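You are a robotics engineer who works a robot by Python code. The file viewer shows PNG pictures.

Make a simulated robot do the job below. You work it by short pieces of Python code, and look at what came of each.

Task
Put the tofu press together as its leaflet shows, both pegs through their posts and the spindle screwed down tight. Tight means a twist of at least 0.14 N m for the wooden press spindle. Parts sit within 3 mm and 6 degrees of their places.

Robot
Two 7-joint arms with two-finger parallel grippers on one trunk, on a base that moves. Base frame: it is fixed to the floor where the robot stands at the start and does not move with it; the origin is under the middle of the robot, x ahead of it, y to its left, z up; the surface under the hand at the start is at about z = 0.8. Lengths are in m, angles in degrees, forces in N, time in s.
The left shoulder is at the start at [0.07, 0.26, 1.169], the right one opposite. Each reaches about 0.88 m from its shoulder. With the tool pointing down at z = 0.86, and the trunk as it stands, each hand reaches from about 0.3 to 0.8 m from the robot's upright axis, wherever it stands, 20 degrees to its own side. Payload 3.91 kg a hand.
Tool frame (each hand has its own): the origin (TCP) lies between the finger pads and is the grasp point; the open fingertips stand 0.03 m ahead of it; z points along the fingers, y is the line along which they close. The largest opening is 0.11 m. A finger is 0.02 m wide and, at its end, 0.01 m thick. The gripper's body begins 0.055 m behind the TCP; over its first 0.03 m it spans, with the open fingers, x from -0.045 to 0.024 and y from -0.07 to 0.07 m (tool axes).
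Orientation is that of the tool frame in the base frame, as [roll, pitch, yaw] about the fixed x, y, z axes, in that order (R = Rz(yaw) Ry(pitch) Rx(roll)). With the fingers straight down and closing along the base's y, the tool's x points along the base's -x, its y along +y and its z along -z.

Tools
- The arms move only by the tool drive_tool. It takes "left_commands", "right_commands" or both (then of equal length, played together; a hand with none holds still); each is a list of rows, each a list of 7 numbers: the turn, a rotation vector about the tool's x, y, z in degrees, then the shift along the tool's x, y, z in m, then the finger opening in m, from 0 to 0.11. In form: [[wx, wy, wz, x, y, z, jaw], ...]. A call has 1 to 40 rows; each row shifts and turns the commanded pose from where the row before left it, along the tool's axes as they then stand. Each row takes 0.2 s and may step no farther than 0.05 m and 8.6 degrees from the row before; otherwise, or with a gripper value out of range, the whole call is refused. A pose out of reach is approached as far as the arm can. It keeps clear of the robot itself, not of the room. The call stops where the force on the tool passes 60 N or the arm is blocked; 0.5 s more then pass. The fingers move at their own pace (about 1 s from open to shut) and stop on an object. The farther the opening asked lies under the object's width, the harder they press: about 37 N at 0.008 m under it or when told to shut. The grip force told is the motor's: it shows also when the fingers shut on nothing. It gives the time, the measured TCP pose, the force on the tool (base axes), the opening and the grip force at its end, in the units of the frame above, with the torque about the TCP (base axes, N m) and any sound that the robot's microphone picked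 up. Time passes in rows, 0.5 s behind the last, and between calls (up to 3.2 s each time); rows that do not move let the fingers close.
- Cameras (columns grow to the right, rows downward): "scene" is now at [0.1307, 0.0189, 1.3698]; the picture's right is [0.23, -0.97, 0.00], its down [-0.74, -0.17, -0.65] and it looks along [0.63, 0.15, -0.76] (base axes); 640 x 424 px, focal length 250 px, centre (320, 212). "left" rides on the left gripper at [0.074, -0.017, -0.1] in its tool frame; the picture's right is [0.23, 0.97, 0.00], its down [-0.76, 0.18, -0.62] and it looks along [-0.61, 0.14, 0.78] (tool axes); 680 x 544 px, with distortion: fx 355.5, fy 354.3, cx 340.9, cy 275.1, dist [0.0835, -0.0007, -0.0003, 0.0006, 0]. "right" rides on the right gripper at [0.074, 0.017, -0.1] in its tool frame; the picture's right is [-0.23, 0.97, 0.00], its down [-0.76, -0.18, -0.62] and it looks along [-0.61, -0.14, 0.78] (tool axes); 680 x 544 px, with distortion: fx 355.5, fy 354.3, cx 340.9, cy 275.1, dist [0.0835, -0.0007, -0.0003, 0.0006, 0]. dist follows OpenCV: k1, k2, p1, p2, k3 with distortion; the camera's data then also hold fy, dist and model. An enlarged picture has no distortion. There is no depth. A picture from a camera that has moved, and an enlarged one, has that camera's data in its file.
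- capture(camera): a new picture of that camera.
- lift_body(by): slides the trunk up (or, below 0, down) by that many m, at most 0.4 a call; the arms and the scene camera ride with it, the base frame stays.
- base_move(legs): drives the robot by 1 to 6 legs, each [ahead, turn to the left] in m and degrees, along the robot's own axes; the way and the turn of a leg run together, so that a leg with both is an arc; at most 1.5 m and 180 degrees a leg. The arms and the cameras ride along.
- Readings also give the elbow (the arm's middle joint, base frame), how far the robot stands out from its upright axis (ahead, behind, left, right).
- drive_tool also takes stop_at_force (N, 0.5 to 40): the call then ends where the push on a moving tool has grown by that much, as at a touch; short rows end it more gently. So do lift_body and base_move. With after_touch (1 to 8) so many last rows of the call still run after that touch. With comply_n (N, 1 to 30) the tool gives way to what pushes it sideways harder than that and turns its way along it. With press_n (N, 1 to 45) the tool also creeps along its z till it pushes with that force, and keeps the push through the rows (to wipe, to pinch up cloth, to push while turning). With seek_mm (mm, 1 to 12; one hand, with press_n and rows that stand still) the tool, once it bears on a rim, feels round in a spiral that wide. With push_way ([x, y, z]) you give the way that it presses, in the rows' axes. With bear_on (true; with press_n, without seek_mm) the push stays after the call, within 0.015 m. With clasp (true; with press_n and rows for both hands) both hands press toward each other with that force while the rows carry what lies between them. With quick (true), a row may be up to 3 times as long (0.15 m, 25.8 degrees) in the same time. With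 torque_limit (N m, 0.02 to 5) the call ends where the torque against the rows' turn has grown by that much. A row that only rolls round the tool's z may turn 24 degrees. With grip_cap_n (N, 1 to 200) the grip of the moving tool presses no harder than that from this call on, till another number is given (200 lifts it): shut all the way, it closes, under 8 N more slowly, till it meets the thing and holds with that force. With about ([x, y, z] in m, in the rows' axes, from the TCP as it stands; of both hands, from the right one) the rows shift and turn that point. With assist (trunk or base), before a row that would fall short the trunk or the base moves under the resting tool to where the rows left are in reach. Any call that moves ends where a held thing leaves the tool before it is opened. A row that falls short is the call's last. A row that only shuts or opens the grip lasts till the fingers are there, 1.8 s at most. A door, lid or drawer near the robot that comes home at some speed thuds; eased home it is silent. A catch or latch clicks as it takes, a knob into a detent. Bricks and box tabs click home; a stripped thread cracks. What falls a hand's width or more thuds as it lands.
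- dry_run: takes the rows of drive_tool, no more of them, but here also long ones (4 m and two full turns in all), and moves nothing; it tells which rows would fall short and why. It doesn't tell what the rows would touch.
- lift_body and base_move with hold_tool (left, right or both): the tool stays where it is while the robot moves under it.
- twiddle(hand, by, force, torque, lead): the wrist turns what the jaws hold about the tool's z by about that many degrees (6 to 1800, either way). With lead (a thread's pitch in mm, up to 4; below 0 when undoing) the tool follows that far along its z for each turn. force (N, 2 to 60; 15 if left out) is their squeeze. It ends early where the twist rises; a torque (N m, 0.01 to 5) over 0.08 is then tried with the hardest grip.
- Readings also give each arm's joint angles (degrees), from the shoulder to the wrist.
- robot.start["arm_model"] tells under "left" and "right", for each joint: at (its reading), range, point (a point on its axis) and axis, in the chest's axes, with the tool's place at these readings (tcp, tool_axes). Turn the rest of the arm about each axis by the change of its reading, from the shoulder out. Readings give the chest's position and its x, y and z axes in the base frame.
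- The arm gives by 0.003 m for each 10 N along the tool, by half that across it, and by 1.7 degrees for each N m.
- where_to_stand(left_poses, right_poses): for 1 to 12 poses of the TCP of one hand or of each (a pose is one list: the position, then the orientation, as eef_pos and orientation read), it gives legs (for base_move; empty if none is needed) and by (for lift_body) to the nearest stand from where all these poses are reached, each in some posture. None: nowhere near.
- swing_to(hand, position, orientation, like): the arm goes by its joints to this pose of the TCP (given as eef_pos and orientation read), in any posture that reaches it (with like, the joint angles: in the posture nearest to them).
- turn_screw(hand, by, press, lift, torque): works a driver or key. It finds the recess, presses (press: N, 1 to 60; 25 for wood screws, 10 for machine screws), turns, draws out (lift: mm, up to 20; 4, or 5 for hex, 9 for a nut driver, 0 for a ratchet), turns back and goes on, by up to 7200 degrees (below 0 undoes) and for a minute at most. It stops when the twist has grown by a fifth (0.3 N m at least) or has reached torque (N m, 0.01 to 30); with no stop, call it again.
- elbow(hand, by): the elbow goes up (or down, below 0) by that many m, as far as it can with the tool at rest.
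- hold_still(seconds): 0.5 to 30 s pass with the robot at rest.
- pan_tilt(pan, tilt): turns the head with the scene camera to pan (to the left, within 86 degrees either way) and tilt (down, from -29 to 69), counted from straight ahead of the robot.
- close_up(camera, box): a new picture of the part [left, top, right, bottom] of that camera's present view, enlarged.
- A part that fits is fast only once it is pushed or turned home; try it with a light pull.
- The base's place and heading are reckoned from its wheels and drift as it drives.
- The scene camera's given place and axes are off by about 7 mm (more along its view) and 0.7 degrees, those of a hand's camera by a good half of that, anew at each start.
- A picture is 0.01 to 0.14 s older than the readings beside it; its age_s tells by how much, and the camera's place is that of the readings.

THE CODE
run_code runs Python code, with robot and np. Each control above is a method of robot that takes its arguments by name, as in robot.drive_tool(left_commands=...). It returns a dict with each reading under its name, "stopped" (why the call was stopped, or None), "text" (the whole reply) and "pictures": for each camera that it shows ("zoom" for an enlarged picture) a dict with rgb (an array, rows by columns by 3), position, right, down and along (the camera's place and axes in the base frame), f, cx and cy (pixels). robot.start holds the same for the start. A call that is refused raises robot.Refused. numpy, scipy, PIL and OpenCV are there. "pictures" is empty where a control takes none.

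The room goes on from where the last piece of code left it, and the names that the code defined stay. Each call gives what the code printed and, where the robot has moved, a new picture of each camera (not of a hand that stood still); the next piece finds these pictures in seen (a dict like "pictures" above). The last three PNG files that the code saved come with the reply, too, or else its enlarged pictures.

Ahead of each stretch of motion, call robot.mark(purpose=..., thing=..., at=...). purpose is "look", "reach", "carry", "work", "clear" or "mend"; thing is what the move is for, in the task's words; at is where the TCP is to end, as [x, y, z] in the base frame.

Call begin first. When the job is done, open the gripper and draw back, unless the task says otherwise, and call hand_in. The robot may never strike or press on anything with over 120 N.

Request:
begin()

```text
The code runs in /workdir/runs/start0.
time: 0.0
left_eef_pos: [0.4957, 0.3278, 1.0659]
left_orientation: [180.0, -0.1, -180.0]
left_ft_force: [-0.1, 0.4, -0.7]
left_wrist_torque: [-0.02, -0.01, 0.0]
left_opening: 0.1101
left_finger_force: 0.1
left_joint angles: [126.3, 42.0, -114.5, 106.6, -83.6, 25.5, 150.3]
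left_elbow: [0.3222, 0.4917, 1.3346]
right_eef_pos: [0.5961, -0.1305, 1.1416]
right_orientation: [180.0, 0.0, 180.0]
right_ft_force: [-0.5, 1.0, -0.9]
right_wrist_torque: [-0.01, 0.02, -0.02]
right_opening: 0.11
right_finger_force: 0.0
right_joint angles: [126.9, 4.0, -120.2, 65.0, -83.6, 44.3, 143.4]
right_elbow: [0.3811, -0.257, 1.382]
trunk travel left (down, up): [-0.679, 0.261]
robot x, y, heading: [0.0032, 0.0003, -0.3]
stands out: [0.65, 0.284, 0.571, 0.341]
chest position: [0.0013, 0.001, 1.1692]
chest axes: [[1.0, 0.0, -0.0002], [0.0, 1.0, -0.0001], [0.0002, 0.0001, 1.0]]
head pan, tilt: [13.1, 49.7]
at 0 s; pictures: scene, right, left
```

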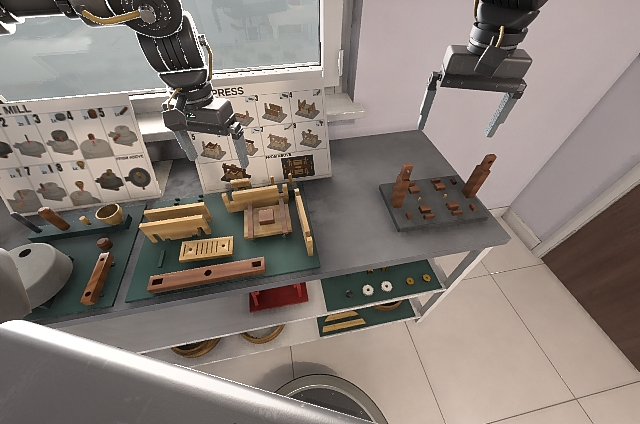

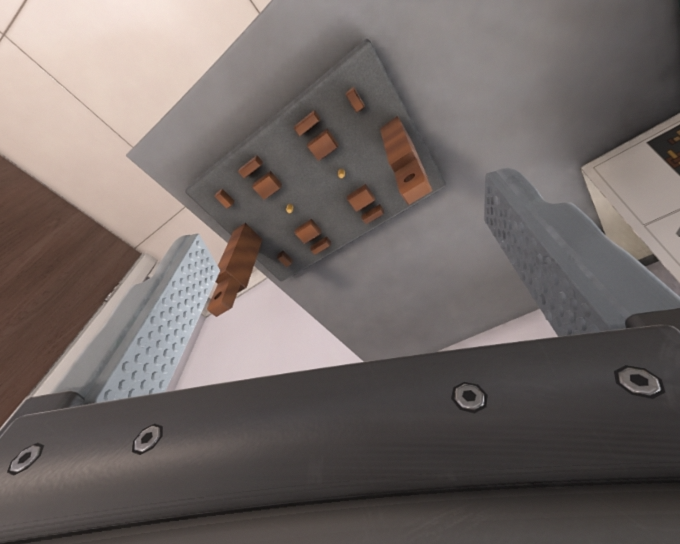

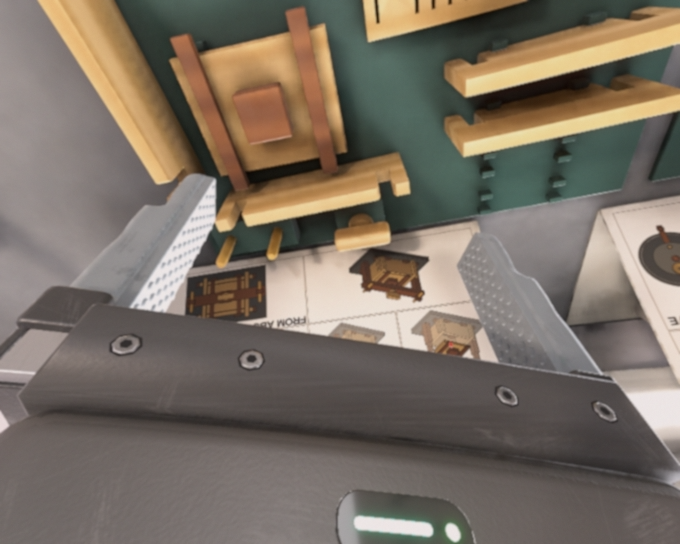

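```python
from PIL import Image
import cv2, json
def save(pic,name):
    Image.fromarray(pic['rgb']).save(name)
print(robot.start.keys())
for k,v in robot.start['pictures'].items():
    print(k,{a:b for a,b in v.items() if a!='rgb'})
print(robot.start['arm_model'])
r=robot.close_up(camera='scene',box=[180,70,340,200]); save(r['pictures']['zoom'],'a.png'); print({a:b for a,b in r['pictures']['zoom'].items() if a!='rgb'}, r['pictures']['zoom']['rgb'].shape)
r=robot.close_up(camera='scene',box=[120,160,330,310]); save(r['pictures']['zoom'],'b.png')
r=robot.close_up(camera='scene',box=[370,140,510,240]); save(r['pictures']['zoom'],'c.png')
```

```text
dict_keys(['stopped', 'text', 'time', 'left_eef_pos', 'left_orientation', 'left_ft_force', 'left_wrist_torque', 'left_opening', 'left_finger_force', 'left_joint angles', 'left_elbow', 'right_eef_pos', 'right_orientation', 'right_ft_force', 'right_wrist_torque', 'right_opening', 'right_finger_force', 'right_joint angles', 'right_elbow', 'trunk travel left (down, up)', 'robot x, y, heading', 'stands out', 'chest position', 'chest axes', 'head pan, tilt', 'pictures', 'arm_model'])
scene {'position': array([0.1307, 0.0189, 1.3698]), 'right': array([ 2.264e-01, -9.740e-01,  1.000e-04]), 'down': array([-0.743 , -0.1727, -0.6466]), 'along': array([ 0.6298,  0.1463, -0.7628]), 'f': 250.1, 'cx': 320.0, 'cy': 212.0, 'age_s': 0.029}
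right {'position': array([ 0.5238, -0.1157,  1.242 ]), 'right': array([ 0.2257,  0.9742, -0.002 ]), 'down': array([ 0.7626, -0.1754,  0.6226]), 'along': array([ 0.6062, -0.142 , -0.7825]), 'f': 355.5, 'cx': 340.9, 'cy': 275.1, 'fy': 354.3, 'dist': array([ 0.0835, -0.0007, -0.0003,  0.0006,  0.    ]), 'model': 'radial', 'age_s': 0.023}
left {'position': array([0.4233, 0.311 , 1.1677]), 'right': array([-2.274e-01,  9.738e-01, -7.000e-04]), 'down': array([0.7622, 0.1784, 0.6223]), 'along': array([ 0.6061,  0.141 , -0.7828]), 'f': 355.5, 'cx': 340.9, 'cy': 275.1, 'fy': 354.3, 'dist': array([ 0.0835, -0.0007, -0.0003,  0.0006,  0.    ]), 'model': 'radial', 'age_s': 0.039}
{'left': {'at': [126.29, 41.96, -114.45, 106.59, -83.65, 25.47, 150.31], 'range': [[-66.0, 170.0], [-23.0, 147.0], [-147.0, 147.0], [2.0, 144.0], [-84.0, 84.0], [-115.0, 115.0], [-172.0, 172.0]], 'point': [[0.0698, 0.1876, 0.0001], [0.0698, 0.26, 0.0001], [0.1378, 0.3359, 0.0501], [0.3194, 0.492, 0.1675], [0.4676, 0.311, 0.1576], [0.4965, 0.3275, 0.0876], [0.4965, 0.3275, 0.0326]], 'axis': [[0.0, -1.0, -0.0001], [-0.592, -0.0001, 0.806], [-0.5993, -0.6685, -0.4403], [0.3158, 0.3079, -0.8975], [-0.7844, -0.4474, -0.4296], [-0.4956, 0.8685, 0.0003], [0.0006, -0.0001, 1.0]], 'slides': [False, False, False, False, False, False, False], 'tcp': [0.4964, 0.3275, -0.1024], 'tool_axes': [[-1.0, -0.0003, 0.0006], [-0.0003, 1.0, 0.0001], [-0.0006, 0.0001, -1.0]]}, 'right': {'at': [126.89, 3.97, -120.25, 64.97, -83.65, 44.26, 143.37], 'range': [[-66.0, 170.0], [-23.0, 147.0], [-147.0, 147.0], [2.0, 144.0], [-84.0, 84.0], [-115.0, 115.0], [-172.0, 172.0]], 'point': [[0.0698, -0.1879, 0.0001], [0.0698, -0.2603, 0.0001], [0.1603, -0.2682, 0.0681], [0.3825, -0.2598, 0.2154], [0.5523, -0.0987, 0.2187], [0.5957, -0.1309, 0.1632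], [0.5957, -0.1309, 0.1082]], 'axis': [[0.0, -1.0, -0.0001], [0.6005, 0.0001, -0.7996], [0.7977, -0.0694, 0.599], [-0.4908, 0.5024, 0.7118], [0.5746, -0.4274, 0.6979], [0.5966, 0.8025, 0.0003], [0.0002, 0.0002, -1.0]], 'slides': [False, False, False, False, False, False, False], 'tcp': [0.5958, -0.1309, -0.0268], 'tool_axes': [[-1.0, 0.0, -0.0002], [0.0, 1.0, 0.0002], [0.0002, 0.0002, -1.0]]}}
{'position': array([0.1307, 0.0189, 1.3698]), 'right': array([ 2.264e-01, -9.740e-01,  1.000e-04]), 'down': array([-0.743 , -0.1727, -0.6466]), 'along': array([ 0.6298,  0.1463, -0.7628]), 'f': 815.6, 'cx': 515.7, 'cy': 463.1, 'age_s': 0.029} (424, 640, 3)
at 0 s; pictures: a.png, b.png, c.png
```

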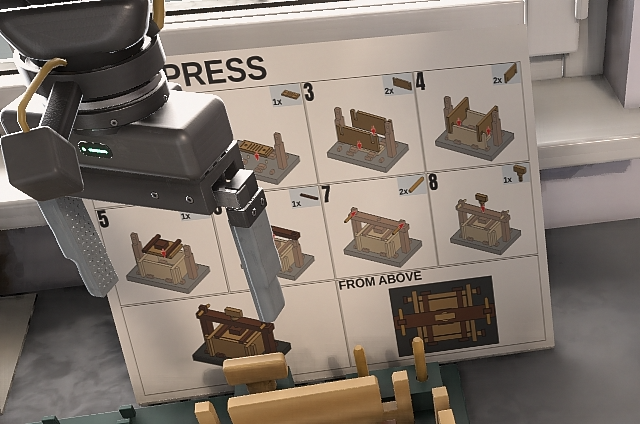

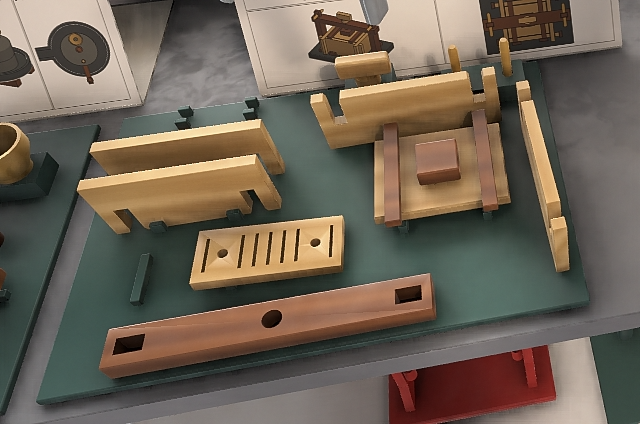

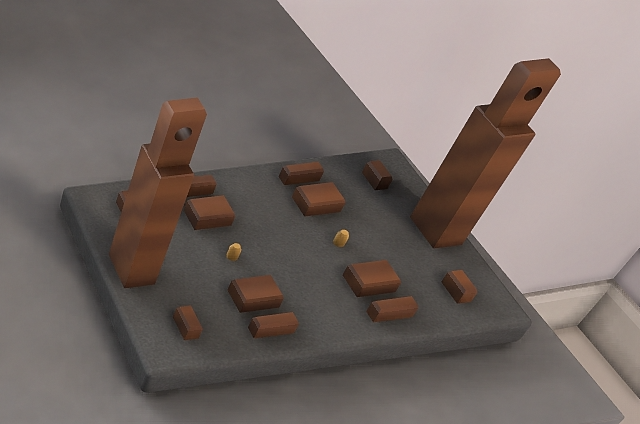

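```python
def zoom(cam,box,name=None):
    r=robot.close_up(camera=cam,box=box); p=r['pictures']['zoom']
    if name: save(p,name)
    return p
zoom('scene',[240,85,330,145],'a.png')
zoom('scene',[240,120,330,180],'b.png')
zoom('scene',[180,125,270,190],'c.png')
```

```text
at 0 s; pictures: a.png, b.png, c.png
```

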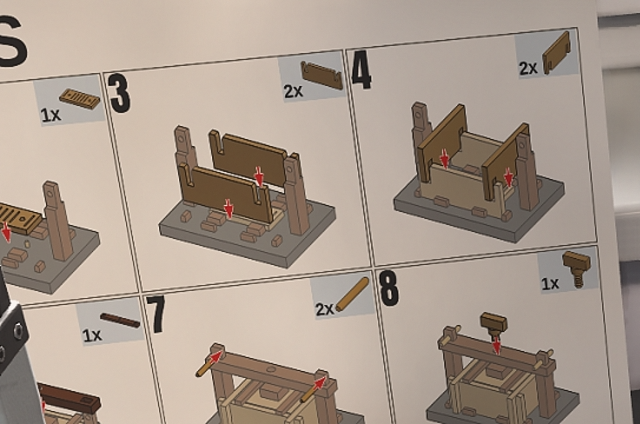

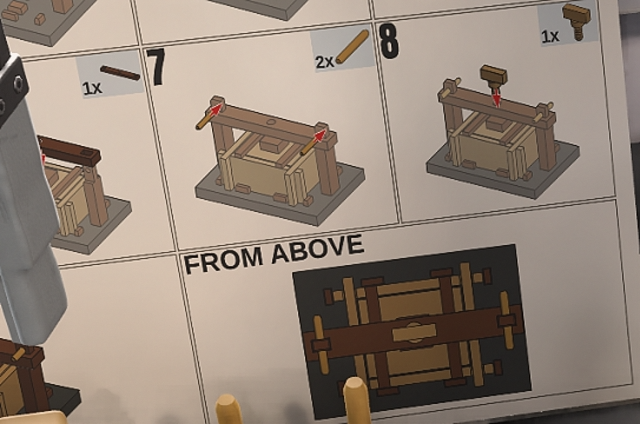

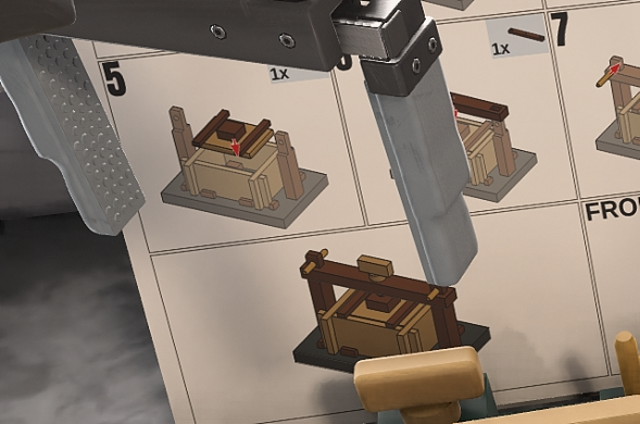

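```python
import pickle, os
from scipy.spatial.transform import Rotation as Rot
from scipy.optimize import least_squares
PICS={}
def Z(cam,box,name):
    r=robot.close_up(camera=cam,box=box); p=r['pictures']['zoom']; p['cam']=cam; p['box']=box
    PICS[name]=p; save(p,name+'.png'); return p
def ray(p,u,v):
    f=p['f']; fy=p.get('fy',f)
    if p.get('dist') is not None:
        K=np.array([[f,0,p['cx']],[0,fy,p['cy']],[0,0,1]])
        x,y=cv2.undistortPoints(np.array([[[u,v]]],float),K,np.array(p['dist']))[0,0]
    else: x=(u-p['cx'])/f; y=(v-p['cy'])/fy
    d=np.array(p['along'])+x*np.array(p['right'])+y*np.array(p['down'])
    return np.array(p['position']),d/np.linalg.norm(d)
def onz(p,u,v,z):
    o,d=ray(p,u,v); return o+d*(z-o[2])/d[2]
def tri(*obs):
    A=np.zeros((3,3));b=np.zeros(3);R=[]
    for p,u,v in obs:
        o,d=ray(p,u,v); M=np.eye(3)-np.outer(d,d);A+=M;b+=M@o;R.append((o,M))
    x=np.linalg.solve(A,b); return x,[round(1000*np.linalg.norm(M@(x-o)),1) for o,M in R]
np.set_printoptions(precision=4,suppress=True,linewidth=150)
S0=robot.start['pictures']
s=S0['scene']
for n,(u,v) in dict(tFR=(508,238),tBR=(418,131),tFL=(30,322),matFL=(126,301),matFR=(319,266),matBR=(303,181),baseFL=(399,230),baseFR=(498,216),baseBL=(379,184),baseBR=(458,175)).items():
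    print(n,onz(s,u,v,0.8))
Z('scene',[130,180,237,251],'s1');Z('scene',[215,165,322,236],'s2');Z('scene',[215,200,322,271],'s3')
```

```text
tFR [ 0.6269 -0.3956  0.8   ]
tBR [ 1.1184 -0.1659  0.8   ]
tFL [0.1527 0.6716 0.8   ]
matFL [0.2396 0.5011 0.8   ]
matFR [0.4265 0.0902 0.8   ]
matBR [0.7204 0.2141 0.8   ]
baseFL [ 0.5868 -0.1035  0.8   ]
baseFR [ 0.7049 -0.3862  0.8   ]
baseBL [ 0.7632 -0.034   0.8   ]
baseBR [ 0.8692 -0.2934  0.8   ]
at 0 s; pictures: s1.png, s2.png, s3.png
```

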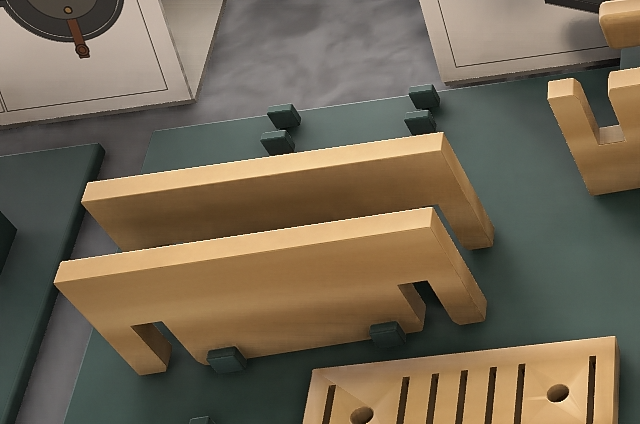

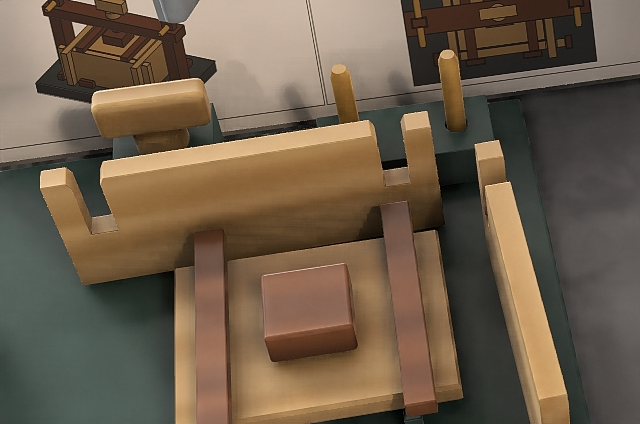

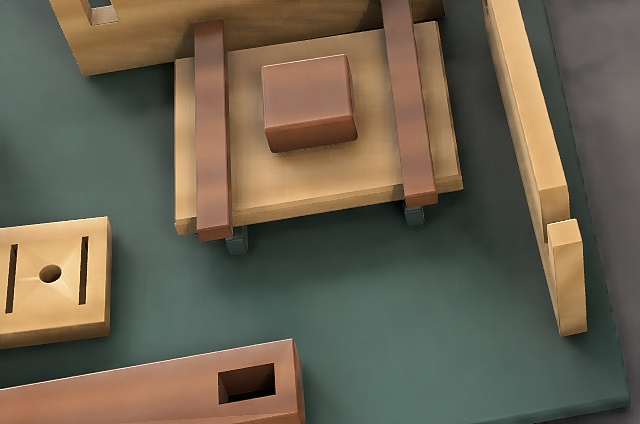

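```python
Z('scene',[140,228,247,299],'s4');Z('scene',[375,150,482,221],'s5');Z('scene',[400,145,507,216],'s6');Z('scene',[385,170,492,241],'s7');Z('scene',[195,228,302,299],'s8')
Z('right',[170,30,460,330],'r0');Z('left',[140,0,430,290],'l0');Z('left',[400,0,680,224],'l1')
```

```text
at 0 s; pictures: r0.png, l0.png, l1.png
```

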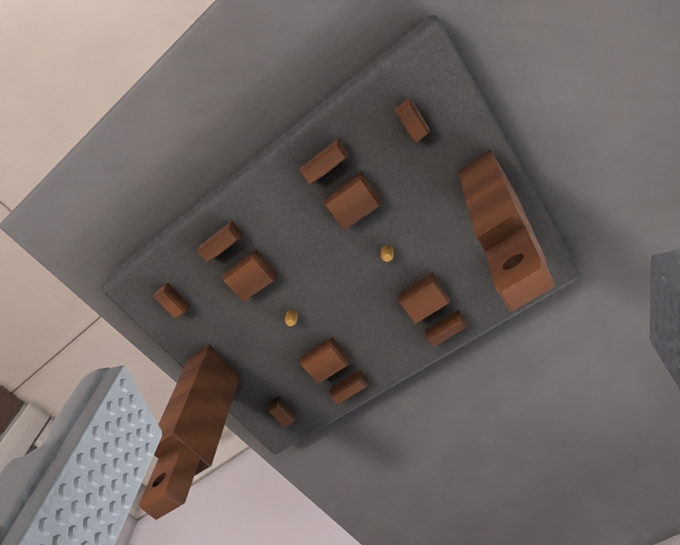

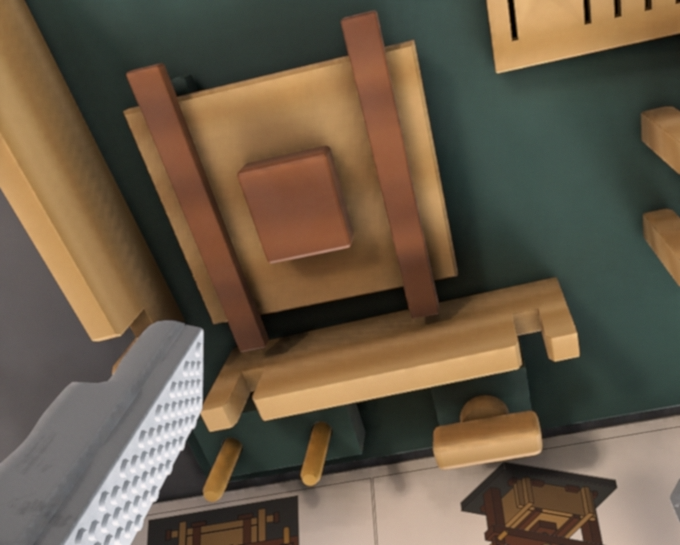

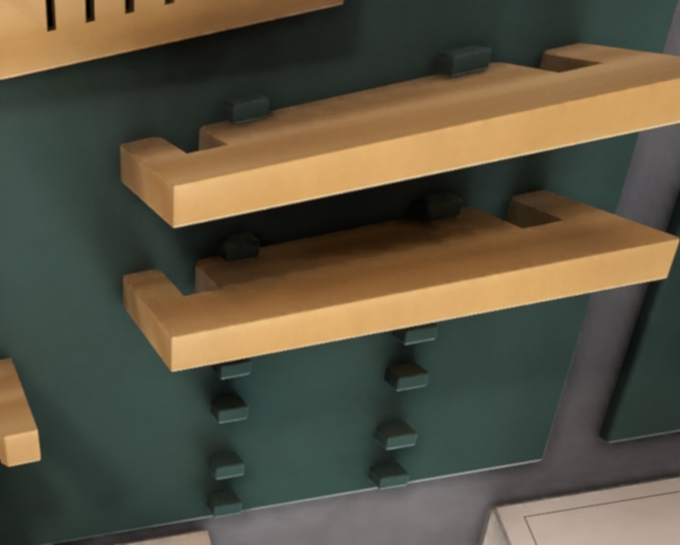

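View /workdir/runs/start0/s5.png

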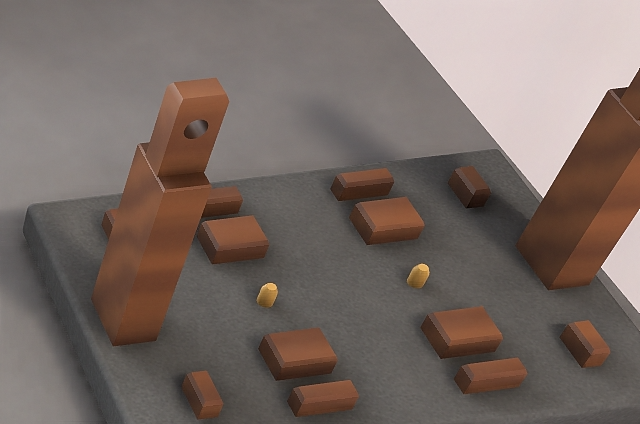

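View /workdir/runs/start0/s6.png

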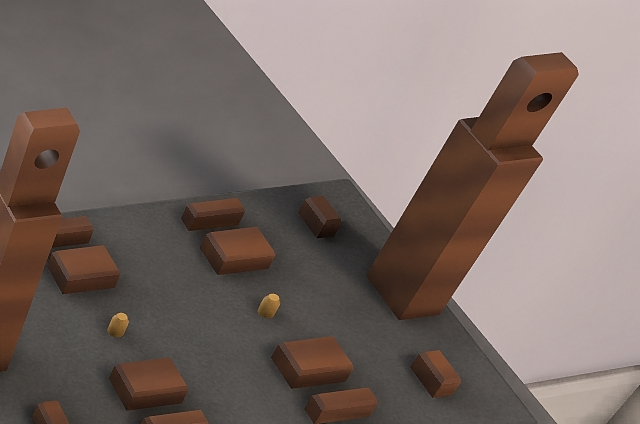

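View /workdir/runs/start0/s4.png

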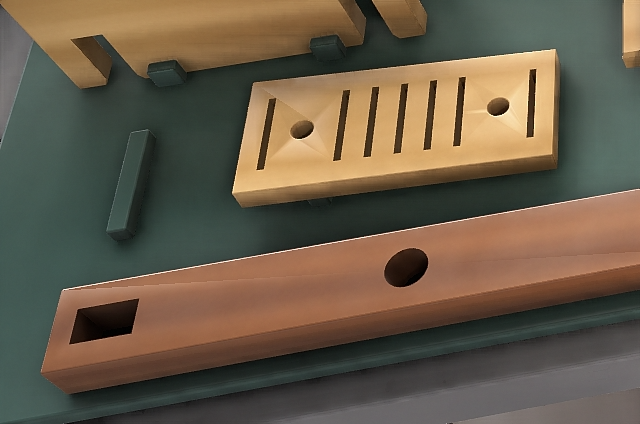

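View /workdir/runs/start0/s8.png

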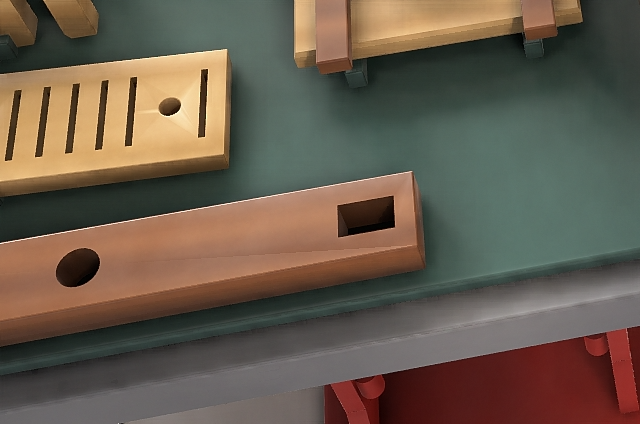

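```python
P=PICS
TH=np.radians(24)
def ab(x): return np.array([x[0]*np.cos(TH)+x[1]*np.sin(TH),-x[0]*np.sin(TH)+x[1]*np.cos(TH),x[2]])
def T(n,*o):
    x,e=tri(*[(P[a],u,v) for a,u,v in o]); print(n,x,ab(x),e); return x
T('pinL',('s5',270,286),('r0',387,257))
T('pinR',('s5',423,267),('r0',290,321))
T('holeL',('s5',196,129),('r0',513,261))
T('holeR',('s6',540,102),('r0',159,480))
T('postL FL foot',('s5',112,346),('r0',492,151))
T('postL FR foot',('s5',156,341),('r0',460,173))
T('postR FL foot',('s5',550,289),('r0',211,346))
T('postL FR shoulder',('s5',209,184),('r0',478,239))
T('postR FL shoulder',('s6',499,165),('r0',172,434))
T('block FL',('s3',265,125),('l0',329,147))
T('block FR',('s3',355,113),('l0',239,170))
T('block BL',('s3',262,67),('l0',352,245))
T('block BR',('s3',347,54),('l0',269,263))
T('drain BR',('s4',556,49),('l0',496,72))
T('E1 top BR',('s1',432,207),('l1',174,228))
T('E1 top FR',('s1',433,225),('l1',174,185))
T('E2 top BR',('s1',443,132),('l1',171,371))
T('E2 top FR',('s1',444,149),('l1',172,337))
T('E2 top BL',('s1',87,183),('l1',668,277))
T('E2 top FL',('s1',81,203),('l1',679,240))
T('L1 top BL',('s2',40,172),('l0',579,356))
T('L1 top BR',('s2',427,111),('l0',210,432))
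T('L1 foot FL',('s2',83,285),('l0',556,277))
T('peg1 top',('s2',339,69),('l0',309,480))
T('peg2 top',('s2',448,54),('l0',211,496))
```

```text
pinL [ 0.6913 -0.1541  0.8354] [ 0.5689 -0.4219  0.8354] [np.float64(0.9), np.float64(0.9)]
pinR [ 0.7199 -0.228   0.8376] [ 0.5649 -0.5011  0.8376] [np.float64(1.2), np.float64(1.2)]
holeL [ 0.6585 -0.0877  0.9508] [ 0.5659 -0.3479  0.9508] [np.float64(0.0), np.float64(0.0)]
holeR [ 0.7443 -0.3008  0.9536] [ 0.5576 -0.5775  0.9536] [np.float64(2.2), np.float64(2.2)]
postL FL foot [ 0.6452 -0.0806  0.8239] [ 0.5566 -0.3361  0.8239] [np.float64(0.5), np.float64(0.5)]
postL FR foot [ 0.6535 -0.1013  0.8238] [ 0.5558 -0.3583  0.8238] [np.float64(0.6), np.float64(0.6)]
postR FL foot [ 0.7319 -0.2937  0.8254] [ 0.5492 -0.566   0.8254] [np.float64(0.6), np.float64(0.6)]
postL FR shoulder [ 0.6556 -0.1004  0.9242] [ 0.5581 -0.3584  0.9242] [np.float64(0.3), np.float64(0.3)]
postR FL shoulder [ 0.7336 -0.2955  0.9251] [ 0.55   -0.5683  0.9251] [np.float64(2.3), np.float64(2.3)]
block FL [0.4969 0.2745 0.8402] [0.5656 0.0487 0.8402] [np.float64(3.6), np.float64(3.6)]
block FR [0.5149 0.2378 0.8376] [0.5671 0.0078 0.8376] [np.float64(2.9), np.float64(2.9)]
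block BL [0.5354 0.2909 0.8339] [0.6074 0.048  0.8339] [np.float64(1.6), np.float64(1.6)]
block BR [0.5521 0.2541 0.8345] [0.6077 0.0076 0.8345] [np.float64(1.1), np.float64(1.1)]
drain BR [0.4563 0.3398 0.8067] [0.555  0.1248 0.8067] [np.float64(1.9), np.float64(1.9)]
E1 top BR [0.4686 0.4174 0.8635] [0.5978 0.1907 0.8635] [np.float64(2.0), np.float64(2.0)]
E1 top FR [0.4577 0.4108 0.8656] [0.5852 0.1891 0.8656] [np.float64(2.9), np.float64(2.9)]
E2 top BR [0.5107 0.4364 0.8628] [0.6441 0.1909 0.8628] [np.float64(2.0), np.float64(2.0)]
E2 top FR [0.5003 0.4306 0.8637] [0.6322 0.1899 0.8637] [np.float64(2.9), np.float64(2.9)]
E2 top BL [0.4451 0.5724 0.8677] [0.6394 0.3419 0.8677] [np.float64(2.9), np.float64(2.9)]
E2 top FL [0.4352 0.5687 0.8663] [0.6289 0.3425 0.8663] [np.float64(2.9), np.float64(2.9)]
L1 top BL [0.5528 0.4054 0.8605] [0.6699 0.1455 0.8605] [np.float64(1.3), np.float64(1.3)]
L1 top BR [0.6328 0.2368 0.8636] [ 0.6744 -0.0411  0.8636] [np.float64(0.0), np.float64(0.0)]
L1 foot FL [0.5407 0.3981 0.7928] [0.6558 0.1438 0.7928] [np.float64(1.8), np.float64(1.8)]
peg1 top [0.6509 0.2891 0.8646] [ 0.7122 -0.0006  0.8646] [np.float64(0.2), np.float64(0.2)]
peg2 top [0.673  0.2386 0.8656] [ 0.7118 -0.0558  0.8656] [np.float64(0.3), np.float64(0.3)]
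at 0 s; pictures: none, as the robot has not moved
```

```python
AM=robot.start['arm_model']
def fk(side,q,allp=False):
    m=AM[side]; R=np.eye(3); t=np.zeros(3); pts=[]
    for i in range(7):
        ax=np.array(m['axis'][i]); ax/=np.linalg.norm(ax); p=np.array(m['point'][i])
        pts.append(R@p+t)
        Ri=Rot.from_rotvec(ax*np.radians(q[i]-m['at'][i])).as_matrix()
        t=R@(p-Ri@p)+t; R=R@Ri
    A=np.array(m['tool_axes']).T
    if allp: return R@np.array(m['tcp'])+t,R@A,np.array(pts)
    return R@np.array(m['tcp'])+t,R@A
def ik(side,p,Rd,q0,w=0.02):
    rg=np.array(AM[side]['range']); mid=rg.mean(1); half=(rg[:,1]-rg[:,0])/2
    def f(q):
        x,R=fk(side,q); return np.r_[(x-p)*10,Rot.from_matrix(R@Rd.T).as_rotvec()*3,w*((q-mid)/half)**4]
    r=least_squares(f,np.clip(q0,rg[:,0]+.1,rg[:,1]-.1),bounds=(rg[:,0],rg[:,1]),max_nfev=60)
    x,R=fk(side,r.x); return r.x,np.linalg.norm(x-p),np.degrees(Rot.from_matrix(R@Rd.T).magnitude()),np.min(np.minimum(r.x-rg[:,0],rg[:,1]-r.x))
def Rz(d): return Rot.from_euler('z',d,degrees=True).as_matrix()
def Ry(d): return Rot.from_euler('y',d,degrees=True).as_matrix()
def Rx(d): return Rot.from_euler('x',d,degrees=True).as_matrix()
DOWN=np.diag([-1.,1,-1])
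def W(a,b,z): return Rz(24)@np.array([a,b,z])
def Rd(yaw_t,pitch=0): return Rz(24+yaw_t)@Ry(-pitch)@DOWN   # yaw in table frame; pitch>0: fingers point ahead
poses={'drain':(W(.525,.18,.835),Rd(90)),'E':(W(.635,.265,.88),Rd(90)),'L2':(W(.56,-.06,.88),Rd(0)),'beam':(W(.455,.155,.84),Rd(90)),'peg':(W(.712,0,.88),Rd(0)),'spin':(W(.715,.1,.88),Rd(90)),
'place':(W(.565,-.46,.86),Rd(90)),'placeB':(W(.62,-.46,.9),Rd(90)),'placeE':(W(.565,-.53,.92),Rd(0)),'high':(W(.565,-.46,1.06),Rd(90)),'high0':(W(.565,-.46,1.02),Rd(-60)),'pegL':(W(.5,-.348,.95),Rd(0,90)),'pegR':(W(.48,-.578,.95),Rd(0,90))}
for head,fw in [(24,0.08),(40,0.05),(50,0.05),(60,0.05),(45,0.1)]:
    print(head,fw)
    c=Rz(head)@np.array([fw,0,0])+[0,0,1.169]
    for n,(p,R) in poses.items():
        q,e,er,mg=ik('right',Rz(-head)@(p-c),Rz(-head)@R,np.array(AM['right']['at']))
        print('  ',n,q.round(0),round(e,4),round(er,1),round(mg))
```

```text
24 0.08
   drain [ 81. -23. -92.  62. -84.  -8.  85.] 0.0194 3.3 0
   E [ 89. -23. -96.  51. -72.   2.  75.] 0.0832 13.5 0
   L2 [ 90.   9. -95.  94. -84.   1. 172.] 0.0157 3.1 0
   beam [ 84. -23. -97.  79. -84.  -5. 102.] 0.0046 0.8 0
   peg [  96.  -16. -124.   38.  -70.   31.  148.] 0.0 0.0 7
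   spin [ 100.  -23. -136.   44.  -52.   39.   79.] 0.0276 4.7 0
   place [ 104.   58. -121.   99.  -69.    4.   40.] 0.0 0.0 15
   placeB [ 108.   50. -125.   87.  -70.   13.   35.] 0.0 0.0 14
   placeE [ 116.   61. -129.   92.  -74.   12.  118.] 0.0 0.0 10
   high [ 139.   50. -139.  100.  -77.   27.   40.] 0.0 0.0 7
   high0 [ 127.   53. -129.   86.  -84.   26.  172.] 0.0359 6.9 0
   pegL [  58.   56.  -87.  144.  -84. -115.  172.] 0.0418 7.5 0
   pegR [ 132.  134. -144.  118.    2.    3.   56.] 0.0 0.0 3
40 0.05
   drain [  96.   -8. -116.   80.  -65.   10.  105.] 0.0 0.0 15
   E [ 100.  -23. -139.   44.  -50.   42.   96.] 0.0182 3.1 0
   L2 [ 88.  34. -94. 105. -84.   1. 172.] 0.029 5.8 0
   beam [  98.   -7. -114.   99.  -64.    4.  121.] 0.0 0.0 16
   peg [  98.   14. -116.   65.  -71.   17.  158.] 0.0 0.0 13
   spin [  97.   -5. -128.   43.  -67.   32.   69.] 0.0 0.0 17
   place [ 103.   84. -114.  101.  -79.   -1.   32.] 0.0 0.0 5
   placeB [ 117.   75. -128.   89.  -79.    7.   29.] 0.0 0.0 5
   placeE [ 141.   83. -147.   88.  -84.    6.  108.] 0.0156 0.4 0
   high [ 149.   68. -147.   98.  -84.   18.   37.] 0.0716 2.9 0
   high0 [ 144.   71. -147.   88.  -84.   19.  172.] 0.0595 5.5 0
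   pegL [  27.   72.  -55.  144.  -84. -115.  172.] 0.0674 12.2 0
   pegR [ 100.  135. -140.  112.   34.   10.   68.] 0.0 0.0 7
50 0.05
   drain [  97.    6. -117.   95.  -63.    5.  114.] 0.0 0.0 21
   E [  98.   -9. -125.   48.  -67.   29.   87.] 0.0 0.0 14
   L2 [ 86.  52. -91. 114. -84.  -0. 172.] 0.039 7.8 0
   beam [  99.    5. -117.  111.  -63.   -1.  129.] 0.0 0.0 21
   peg [ 100.   32. -116.   82.  -71.   11.  165.] 0.0 0.0 7
   spin [ 100.   16. -122.   67.  -66.   20.   79.] 0.0 0.0 18
   place [  9. 109. -48. 106. -48.   9.  36.] 0.0 0.0 36
   placeB [ -9. 114. -30.  97. -48.  19.  36.] 0.0 0.0 33
   placeE [ 15. 116. -54.  97. -50.  21. 115.] 0.0 0.0 31
   high [ 142.   77. -147.   79.  -84.   13.   24.] 0.171 2.9 0
   high0 [ 139.   79. -147.   80.  -84.   11.  172.] 0.1474 2.3 0
   pegL [ -20.   73.   -8.  144.  -84. -115.  172.] 0.0885 16.7 0
   pegR [156. 147. -69.  83. -84.   7.  32.] 0.0689 6.6 0
60 0.05
   drain [  98.   21. -118.  108.  -64.   -0.  121.] 0.0 0.0 20
   E [ 101.   11. -121.   71.  -65.   19.   98.] 0.0 0.0 19
   L2 [ 79.  71. -84. 123. -84.  -1. 172.] 0.0421 8.3 0
   beam [  99.   18. -119.  122.  -63.   -6.  137.] 0.0 0.0 21
   peg [ 103.   50. -118.   94.  -72.    7.  169.] 0.0 0.0 3
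   spin [ 103.   34. -122.   83.  -67.   14.   84.] 0.0 0.0 17
   place [ 27. 118. -81. 105. -36.  12.  32.] 0.0 0.0 29
   placeB [ 21. 117. -67.  97. -44.  20.  31.] 0.0 0.0 30
   placeE [ 36. 123. -82.  94. -47.  23. 109.] 0.0 0.0 24
   high [  42.   86. -147.    2.  -84.  115.  -46.] 0.1982 12.7 0
   high0 [ 53. 124. -59. 104. -84.  19. 172.] 0.0003 0.1 0
   pegL [ 119.  115. -147.  144.  -84. -115.  172.] 0.0965 22.8 0
   pegR [  98.  127. -129.  144.  -84. -115.  172.] 0.1503 38.4 0
45 0.1
   drain [  97.   -0. -116.  100.  -63.    3.  120.] 0.0 0.0 21
   E [  99.  -12. -120.   58.  -66.   24.   94.] 0.0 0.0 11
   L2 [ 83.  49. -89. 118. -84.  -1. 172.] 0.0518 10.3 0
   beam [  99.   -2. -115.  115.  -63.   -2.  135.] 0.0 0.0 21
   peg [ 100.   29. -114.   90.  -71.    9.  172.] 0.0 0.0 0
   spin [ 102.   13. -121.   77.  -65.   17.   86.] 0.0 0.0 19
   place [  8. 109. -45. 111. -50.   5.  35.] 0.0 0.0 33
   placeB [ 140.   88. -147.   93.  -84.    2.   25.] 0.0298 1.2 0
   placeE [ 14. 116. -51. 102. -50.  18. 115.] 0.0 0.0 31
   high [ 145.   75. -147.   95.  -84.   13.   35.] 0.1655 2.5 0
   high0 [ 141.   79. -147.   86.  -84.   12.  172.] 0.1439 4.2 0
   pegL [  -7.   74.  -23.  144.  -84. -115.  172.] 0.1093 18.2 0
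   pegR [154. 147. -72.  83. -84.  12.  33.] 0.0687 7.5 0
at 0 s; pictures: none, as the robot has not moved
```

```python
def Rd(yaw_t,pitch=0,roll=0): return Rz(24+yaw_t)@Ry(-pitch)@DOWN@Rz(roll)
poses={'drain':(W(.525,.18,.835),Rd(90)),'E':(W(.635,.265,.88),Rd(90)),'Eup':(W(.635,.265,1.0),Rd(90)),'L2':(W(.56,-.06,.88),Rd(180)),'beam':(W(.455,.155,.84),Rd(90)),'peg':(W(.712,0,.88),Rd(180)),'spin':(W(.715,.1,.88),Rd(90)),
'place':(W(.565,-.46,.86),Rd(90)),'placeB':(W(.62,-.46,.9),Rd(90)),'placeE':(W(.565,-.53,.92),Rd(180)),'high':(W(.565,-.46,1.06),Rd(90)),'high0':(W(.565,-.46,1.02),Rd(270)),'pegL':(W(.5,-.348,.95),Rd(0,90,180)),'pegR':(W(.48,-.578,.95),Rd(0,90,180)),'pegL45':(W(.5,-.348,.97),Rd(0,45,180)),'pegR45':(W(.48,-.578,.97),Rd(0,45,180))}
seeds=[np.array(AM['right']['at']),np.array([40,90,-80,100,-50,0,0]),np.array([60,40,-60,90,-50,0,0]),np.array([0,60,-30,110,0,0,0])]
def best(p,R):
    rs=[ik('right',p,R,s) for s in seeds]
    return min(rs,key=lambda r:r[1]*1000+r[2]-min(r[3],40)*0.01)
for head,fw,up in [(50,0.08,0.15),(55,0.12,0.2),(50,0.12,0.12)]:
    print(head,fw,up)
    c=Rz(head)@np.array([fw,0,0])+[0,0,1.169+up]
    for n,(p,R) in poses.items():
        q,e,er,mg=best(Rz(-head)@(p-c),Rz(-head)@R)
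        print('  ',n,q.round(0),round(e,4),round(er,1),round(mg))
print(ab(onz(s,330,374,0.2)),ab(onz(s,330,374,0.3)),ab(onz(s,383,415,0.3)),ab(onz(s,278,393,0.3)))
Z('scene',[200,250,463,424],'a')
```

```text
50 0.08 0.15
   drain [  75.    6. -113.   83.  -64.  -12.  103.] 0.0 0.0 20
   E [  79.   -9. -116.   38.  -66.   11.   79.] 0.0 0.0 14
   Eup [  96.   -5. -120.   60.  -66.   20.   93.] 0.0 0.0 18
   L2 [  79.   45. -114.  116.  -64.  -21.    4.] 0.0 0.0 20
   beam [  75.    5. -116.   98.  -64.  -19.  118.] 0.0 0.0 20
   peg [  81.   33. -111.   77.  -63.   -2.  -19.] 0.0 0.0 21
   spin [  81.   17. -113.   62.  -64.    4.   73.] 0.0 0.0 20
   place [  5.  93. -59.  95. -37.  -1.  28.] 0.0 0.0 47
   placeB [  0.  91. -38.  88. -52.   3.  24.] 0.0 0.0 32
   placeE [  6. 102. -65.  91. -31.  12. -65.] 0.0 0.0 45
   high [ 17. 118. -55. 111. -48.  13.  35.] 0.0 0.0 29
   high0 [  -7.  120.  -53.  111.  -25.   12. -140.] 0.0 0.0 27
   pegL [ -57.   33.   -5.  116.   56.   10. -143.] 0.0 0.0 9
   pegR [ -54.   19.   50.   84.    0.   39. -132.] 0.0 0.0 12
   pegL45 [  -5.   91.  -99.  141.   82.  -38. -124.] 0.0001 0.0 2
   pegR45 [  76.  132. -136.  105.   12.    3.  -97.] 0.0 0.0 11
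55 0.12 0.2
   drain [  66.   14. -111.   89.  -63.  -23.  105.] 0.0 0.0 21
   E [  74.    5. -110.   60.  -64.   -4.   88.] 0.0 0.0 20
   Eup [  91.    8. -117.   79.  -64.    6.  103.] 0.0 0.0 20
   L2 [  62.   54. -106.  118.  -61.  -32.   -1.] 0.0 0.0 23
   beam [  65.   12. -115.  102.  -64.  -30.  119.] 0.0 0.0 20
   peg [  70.   44. -105.   86.  -60.  -12.  -19.] 0.0 0.0 24
   spin [  73.   30. -107.   74.  -61.   -7.   76.] 0.0 0.0 23
   place [ -4.  92. -73.  89. -12.   3.  31.] 0.0 0.0 55
   placeB [  1.  95. -67.  86. -24.   8.  29.] 0.0 0.0 52
   placeE [ -7. 100. -80.  85.  -3.  14. -58.] 0.0 0.0 47
   high [ 29. 119. -83. 110. -35.   9.  28.] 0.0 0.0 28
   high0 [ -21.  119.  -72.  108.    4.    9. -140.] 0.0 0.0 28
   pegL [ -59.   19.    5.  102.   49.   24. -135.] 0.0 0.0 7
   pegR [-54.  26.  24.  56.  51.  50. -96.] 0.0 0.0 12
   pegL45 [ -65.   80.  -48.  129.   84.  -29. -118.] 0.0001 0.0 0
   pegR45 [  89.  142. -143.   91.    7.   14. -105.] 0.0 0.0 4
50 0.12 0.12
   drain [  80.    7. -116.   97.  -64.  -13.  115.] 0.0 0.0 20
   E [  85.   -2. -115.   64.  -65.    6.   94.] 0.0 0.0 19
   Eup [ 101.   -1. -119.   77.  -64.   18.  104.] 0.0 0.0 20
   L2 [  83.   46. -118.  127.  -65.  -23.   13.] 0.0 0.0 17
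   beam [  80.    3. -119.  110.  -65.  -20.  131.] 0.0 0.0 19
   peg [  86.   38. -114.   92.  -64.   -4.  -10.] 0.0 0.0 20
   spin [  86.   23. -115.   80.  -63.    1.   84.] 0.0 0.0 21
   place [  4. 101. -67. 102. -27.   0.  31.] 0.0 0.0 42
   placeB [  3. 102. -53.  97. -39.   6.  30.] 0.0 0.0 45
   placeE [ 15. 109. -78.  96. -27.  13. -66.] 0.0 0.0 38
   high [ 27. 123. -62. 115. -51.  15.  31.] 0.0 0.0 24
   high0 [   6.  124.  -64.  115.  -28.   13. -144.] 0.0 0.0 23
   pegL [ -66.   34.   -5.  120.   61.   13. -141.] 0.0 0.0 0
   pegR [-66.  47.  -8.  67.  84.  19. -83.] 0.0114 1.6 0
   pegL45 [  39.  100. -147.  144.   78.  -28. -123.] 0.0077 0.8 0
   pegR45 [  65.  133. -137.  105.   21.    8.  -94.] 0.0 0.0 10
[ 0.2678 -0.1034  0.2   ] [ 0.2558 -0.0977  0.3   ] [ 0.1098 -0.2458  0.3   ] [0.2354 0.0918 0.3   ]
at 0 s; pictures: a.png
```

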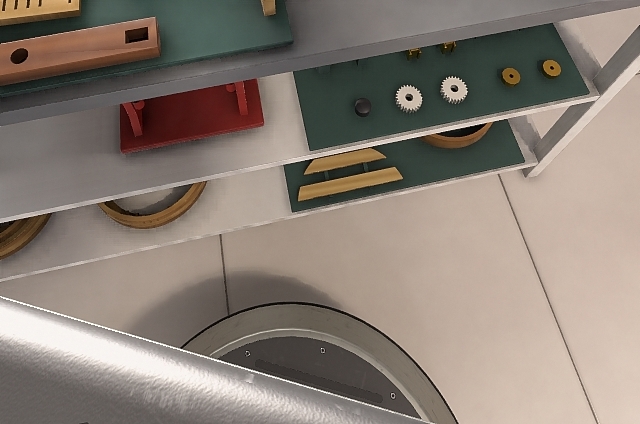

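```python
Z('right',[310,70,450,215],'r1');Z('right',[190,150,340,330],'r2');Z('right',[240,100,390,260],'r3')
for n in ['r1','r2','r3']: print({a:b for a,b in P[n].items() if a!='rgb'})
for head,fw,up in [(50,0.085,0.13)]:
    c=Rz(head/2)*1@np.array([fw*0.97,0,0])+[0,0,1.169+up]
    for n,(p,R) in list(poses.items())+[('pL0',(W(.52,-.348,.97),Rd(0,45,0))),('pR0',(W(.51,-.578,.97),Rd(0,45,0)))]:
        q,e,er,mg=best(Rz(-head)@(p-c),Rz(-head)@R)
        print('  ',n,q.round(0),round(e,4),round(er,1),round(mg))
```

```text
{'position': array([ 0.5238, -0.1157,  1.242 ]), 'right': array([ 0.2257,  0.9742, -0.002 ]), 'down': array([ 0.7626, -0.1754,  0.6226]), 'along': array([ 0.6062, -0.142 , -0.7825]), 'f': 1378.2, 'cx': 190.3, 'cy': 776.4, 'age_s': 0.023, 'cam': 'right', 'box': [310, 70, 450, 215]}
{'position': array([ 0.5238, -0.1157,  1.242 ]), 'right': array([ 0.2257,  0.9742, -0.002 ]), 'down': array([ 0.7626, -0.1754,  0.6226]), 'along': array([ 0.6062, -0.142 , -0.7825]), 'f': 1081.9, 'cx': 567.7, 'cy': 377.9, 'age_s': 0.023, 'cam': 'right', 'box': [190, 150, 340, 330]}
{'position': array([ 0.5238, -0.1157,  1.242 ]), 'right': array([ 0.2257,  0.9742, -0.002 ]), 'down': array([ 0.7626, -0.1754,  0.6226]), 'along': array([ 0.6062, -0.142 , -0.7825]), 'f': 1233.3, 'cx': 428.8, 'cy': 597.4, 'age_s': 0.023, 'cam': 'right', 'box': [240, 100, 390, 260]}
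   drain [  78.    1. -114.   81.  -64.   -9.  106.] 0.0 0.0 20
   E [ 56. -14. -16.  31. -65. -84.  21.] 0.0 0.0 9
   Eup [  97.  -11. -122.   52.  -67.   26.   93.] 0.0 0.0 12
   L2 [  83.   39. -117.  118.  -64.  -19.   12.] 0.0 0.0 20
   beam [  78.    0. -116.   96.  -65.  -15.  122.] 0.0 0.0 19
   peg [  84.   29. -113.   79.  -63.   -0.  -13.] 0.0 0.0 21
   spin [  84.   13. -114.   61.  -64.    6.   77.] 0.0 0.0 20
   place [  5.  95. -56. 104. -39.  -5.  34.] 0.0 0.0 40
   placeB [-10.  96. -29.  98. -50.   1.  33.] 0.0 0.0 34
   placeE [  9. 106. -65. 100. -33.   7. -61.] 0.0 0.0 41
   high [ 18. 120. -51. 119. -51.  11.  41.] 0.0 0.0 25
   high0 [   7.  118.  -52.  118.  -40.    8. -138.] 0.0 0.0 26
   pegL [ -57.   32.   -9.  123.   58.    8. -151.] 0.0 0.0 9
   pegR [-66.  51. -13.  81.  84.  12. -96.] 0.0087 1.1 0
   pegL45 [  47.   93. -147.  144.   77.  -38. -125.] 0.0223 2.2 0
   pegR45 [  16.  106. -132.  110.   69.  -11.  -83.] 0.0 0.0 15
   pL0 [ 108.  134. -147.  144.   -6.  -51.   74.] 0.0045 0.3 0
   pR0 [   8.  106. -121.  109.   65.  -13.  101.] 0.0 0.0 19
at 0 s; pictures: r1.png, r2.png, r3.png
```

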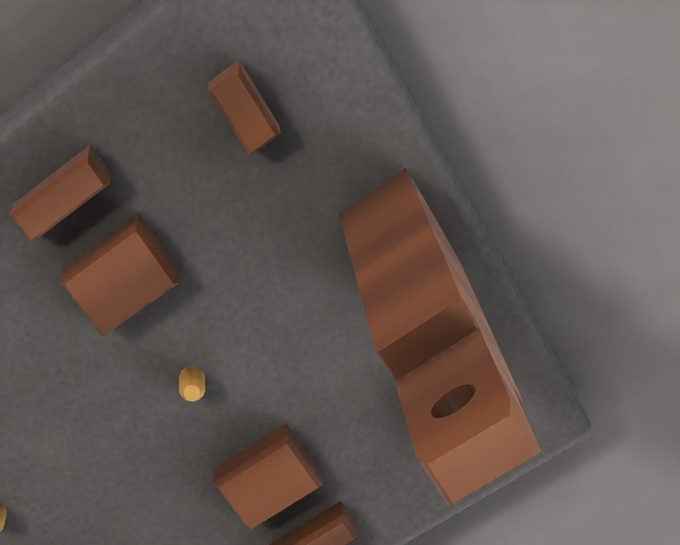

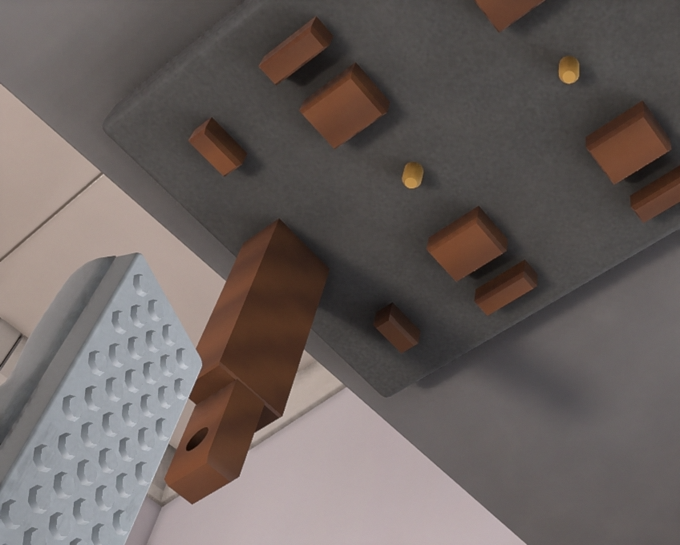

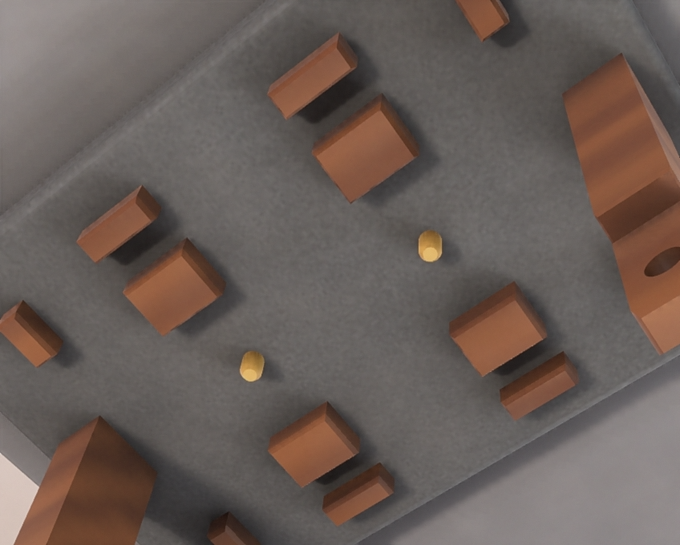

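```python
robot.mark(purpose='reach',thing='drain board of the tofu press',at=[0.54,0.45,1.27])
r=robot.lift_body(by=0.13); print(r['stopped'])
r=robot.base_move(legs=[[0,30],[0.09,22]]); print(r['stopped'])
r=robot.pan_tilt(pan=-36,tilt=55); print(r['text'])
LAST=r
```

```text
None
None
time: 7.5
left_eef_pos: [0.1103, 0.6496, 1.1962]
left_orientation: [180.0, -0.1, -127.6]
left_ft_force: [0.0, -0.1, -0.1]
left_wrist_torque: [0.0, -0.01, -0.02]
left_opening: 0.1101
left_finger_force: 0.0
left_joint angles: [126.2, 42.0, -114.3, 106.6, -83.8, 25.4, 150.3]
left_elbow: [-0.1291, 0.6118, 1.4686]
right_eef_pos: [0.5348, 0.4495, 1.2718]
right_orientation: [179.9, 0.0, -127.7]
right_ft_force: [-1.4, 0.5, -0.4]
right_wrist_torque: [-0.02, 0.0, 0.0]
right_opening: 0.11
right_finger_force: 0.0
right_joint angles: [126.7, 3.9, -119.9, 64.6, -84.1, 44.0, 143.0]
right_elbow: [0.5083, 0.2025, 1.5134]
trunk travel left (down, up): [-0.809, 0.131]
robot x, y, heading: [0.0647, 0.057, 52.4]
stands out: [0.65, 0.284, 0.571, 0.341]
chest position: [0.0667, 0.0567, 1.2987]
chest axes: [[0.6111, 0.7915, -0.0003], [-0.7915, 0.6111, -0.0002], [0.0, 0.0004, 1.0]]
head pan, tilt: [-36.0, 55.0]
at 7 s; pictures: scene, right, left
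```

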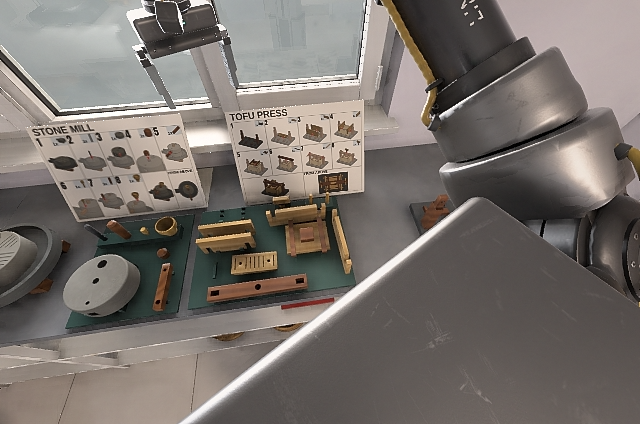

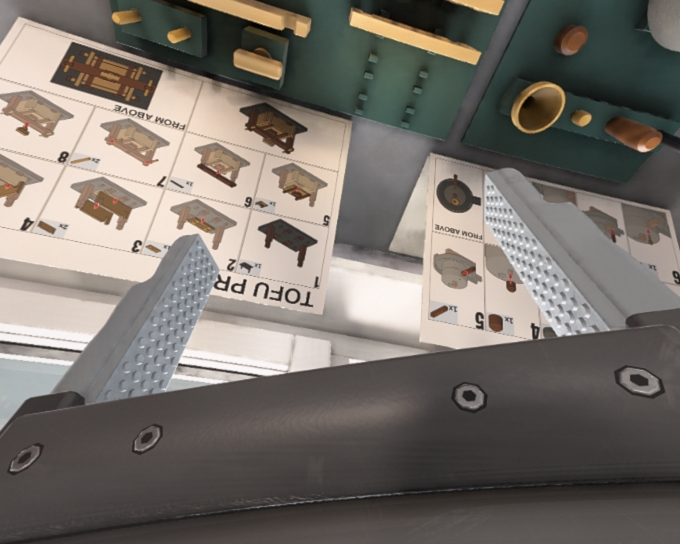

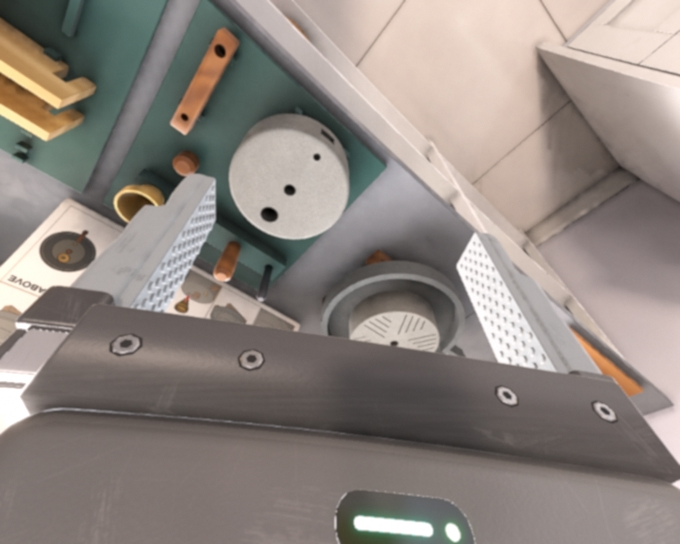

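```python
VIEWS={}
def pose(r=None):
    r=r or LAST
    return np.array(r['right_eef_pos'],float),Rot.from_euler('xyz',r['right_orientation'],degrees=True).as_matrix()
def grab(name,cam='right',boxes=None):
    if boxes is None:
        boxes=[[x,y,x+200,y+160] for y in (0,125,250) for x in (0,160,320,480)]
    tiles=[]
    for b in boxes:
        p=robot.close_up(camera=cam,box=b)['pictures']['zoom']; p['box']=b; tiles.append(p)
    full=robot.capture(camera=cam)['pictures'][cam]
    VIEWS[name]=dict(cam=cam,tiles=tiles,full=full,tcp=pose(),opening=LAST['right_opening'],q=LAST['right_joint angles'])
    return VIEWS[name]
import time
t=time.time()
v=grab('A'); print(time.time()-t)
print([ (round(p['f']),p['position']) for p in v['tiles']])
grab('SA','scene',[[x,y,x+107,y+71] for y in (95,150,200,245) for x in (185,265)])
Z('scene',[225,98,375,198],'a');Z('right',[20,20,190,150],'b');Z('right',[170,90,350,280],'c')
```

```text
10.105976104736328
[(1262, array([0.4753, 0.401 , 1.3726])), (1241, array([0.4753, 0.401 , 1.3726])), (1241, array([0.4753, 0.401 , 1.3726])), (1261, array([0.4753, 0.401 , 1.3726])), (1238, array([0.4753, 0.401 , 1.3726])), (1225, array([0.4753, 0.401 , 1.3726])), (1225, array([0.4753, 0.401 , 1.3726])), (1239, array([0.4753, 0.401 , 1.3726])), (1233, array([0.4753, 0.401 , 1.3726])), (1219, array([0.4753, 0.401 , 1.3726])), (1219, array([0.4753, 0.401 , 1.3726])), (1234, array([0.4753, 0.401 , 1.3726]))]
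at 7 s; pictures: a.png, b.png, c.png
```

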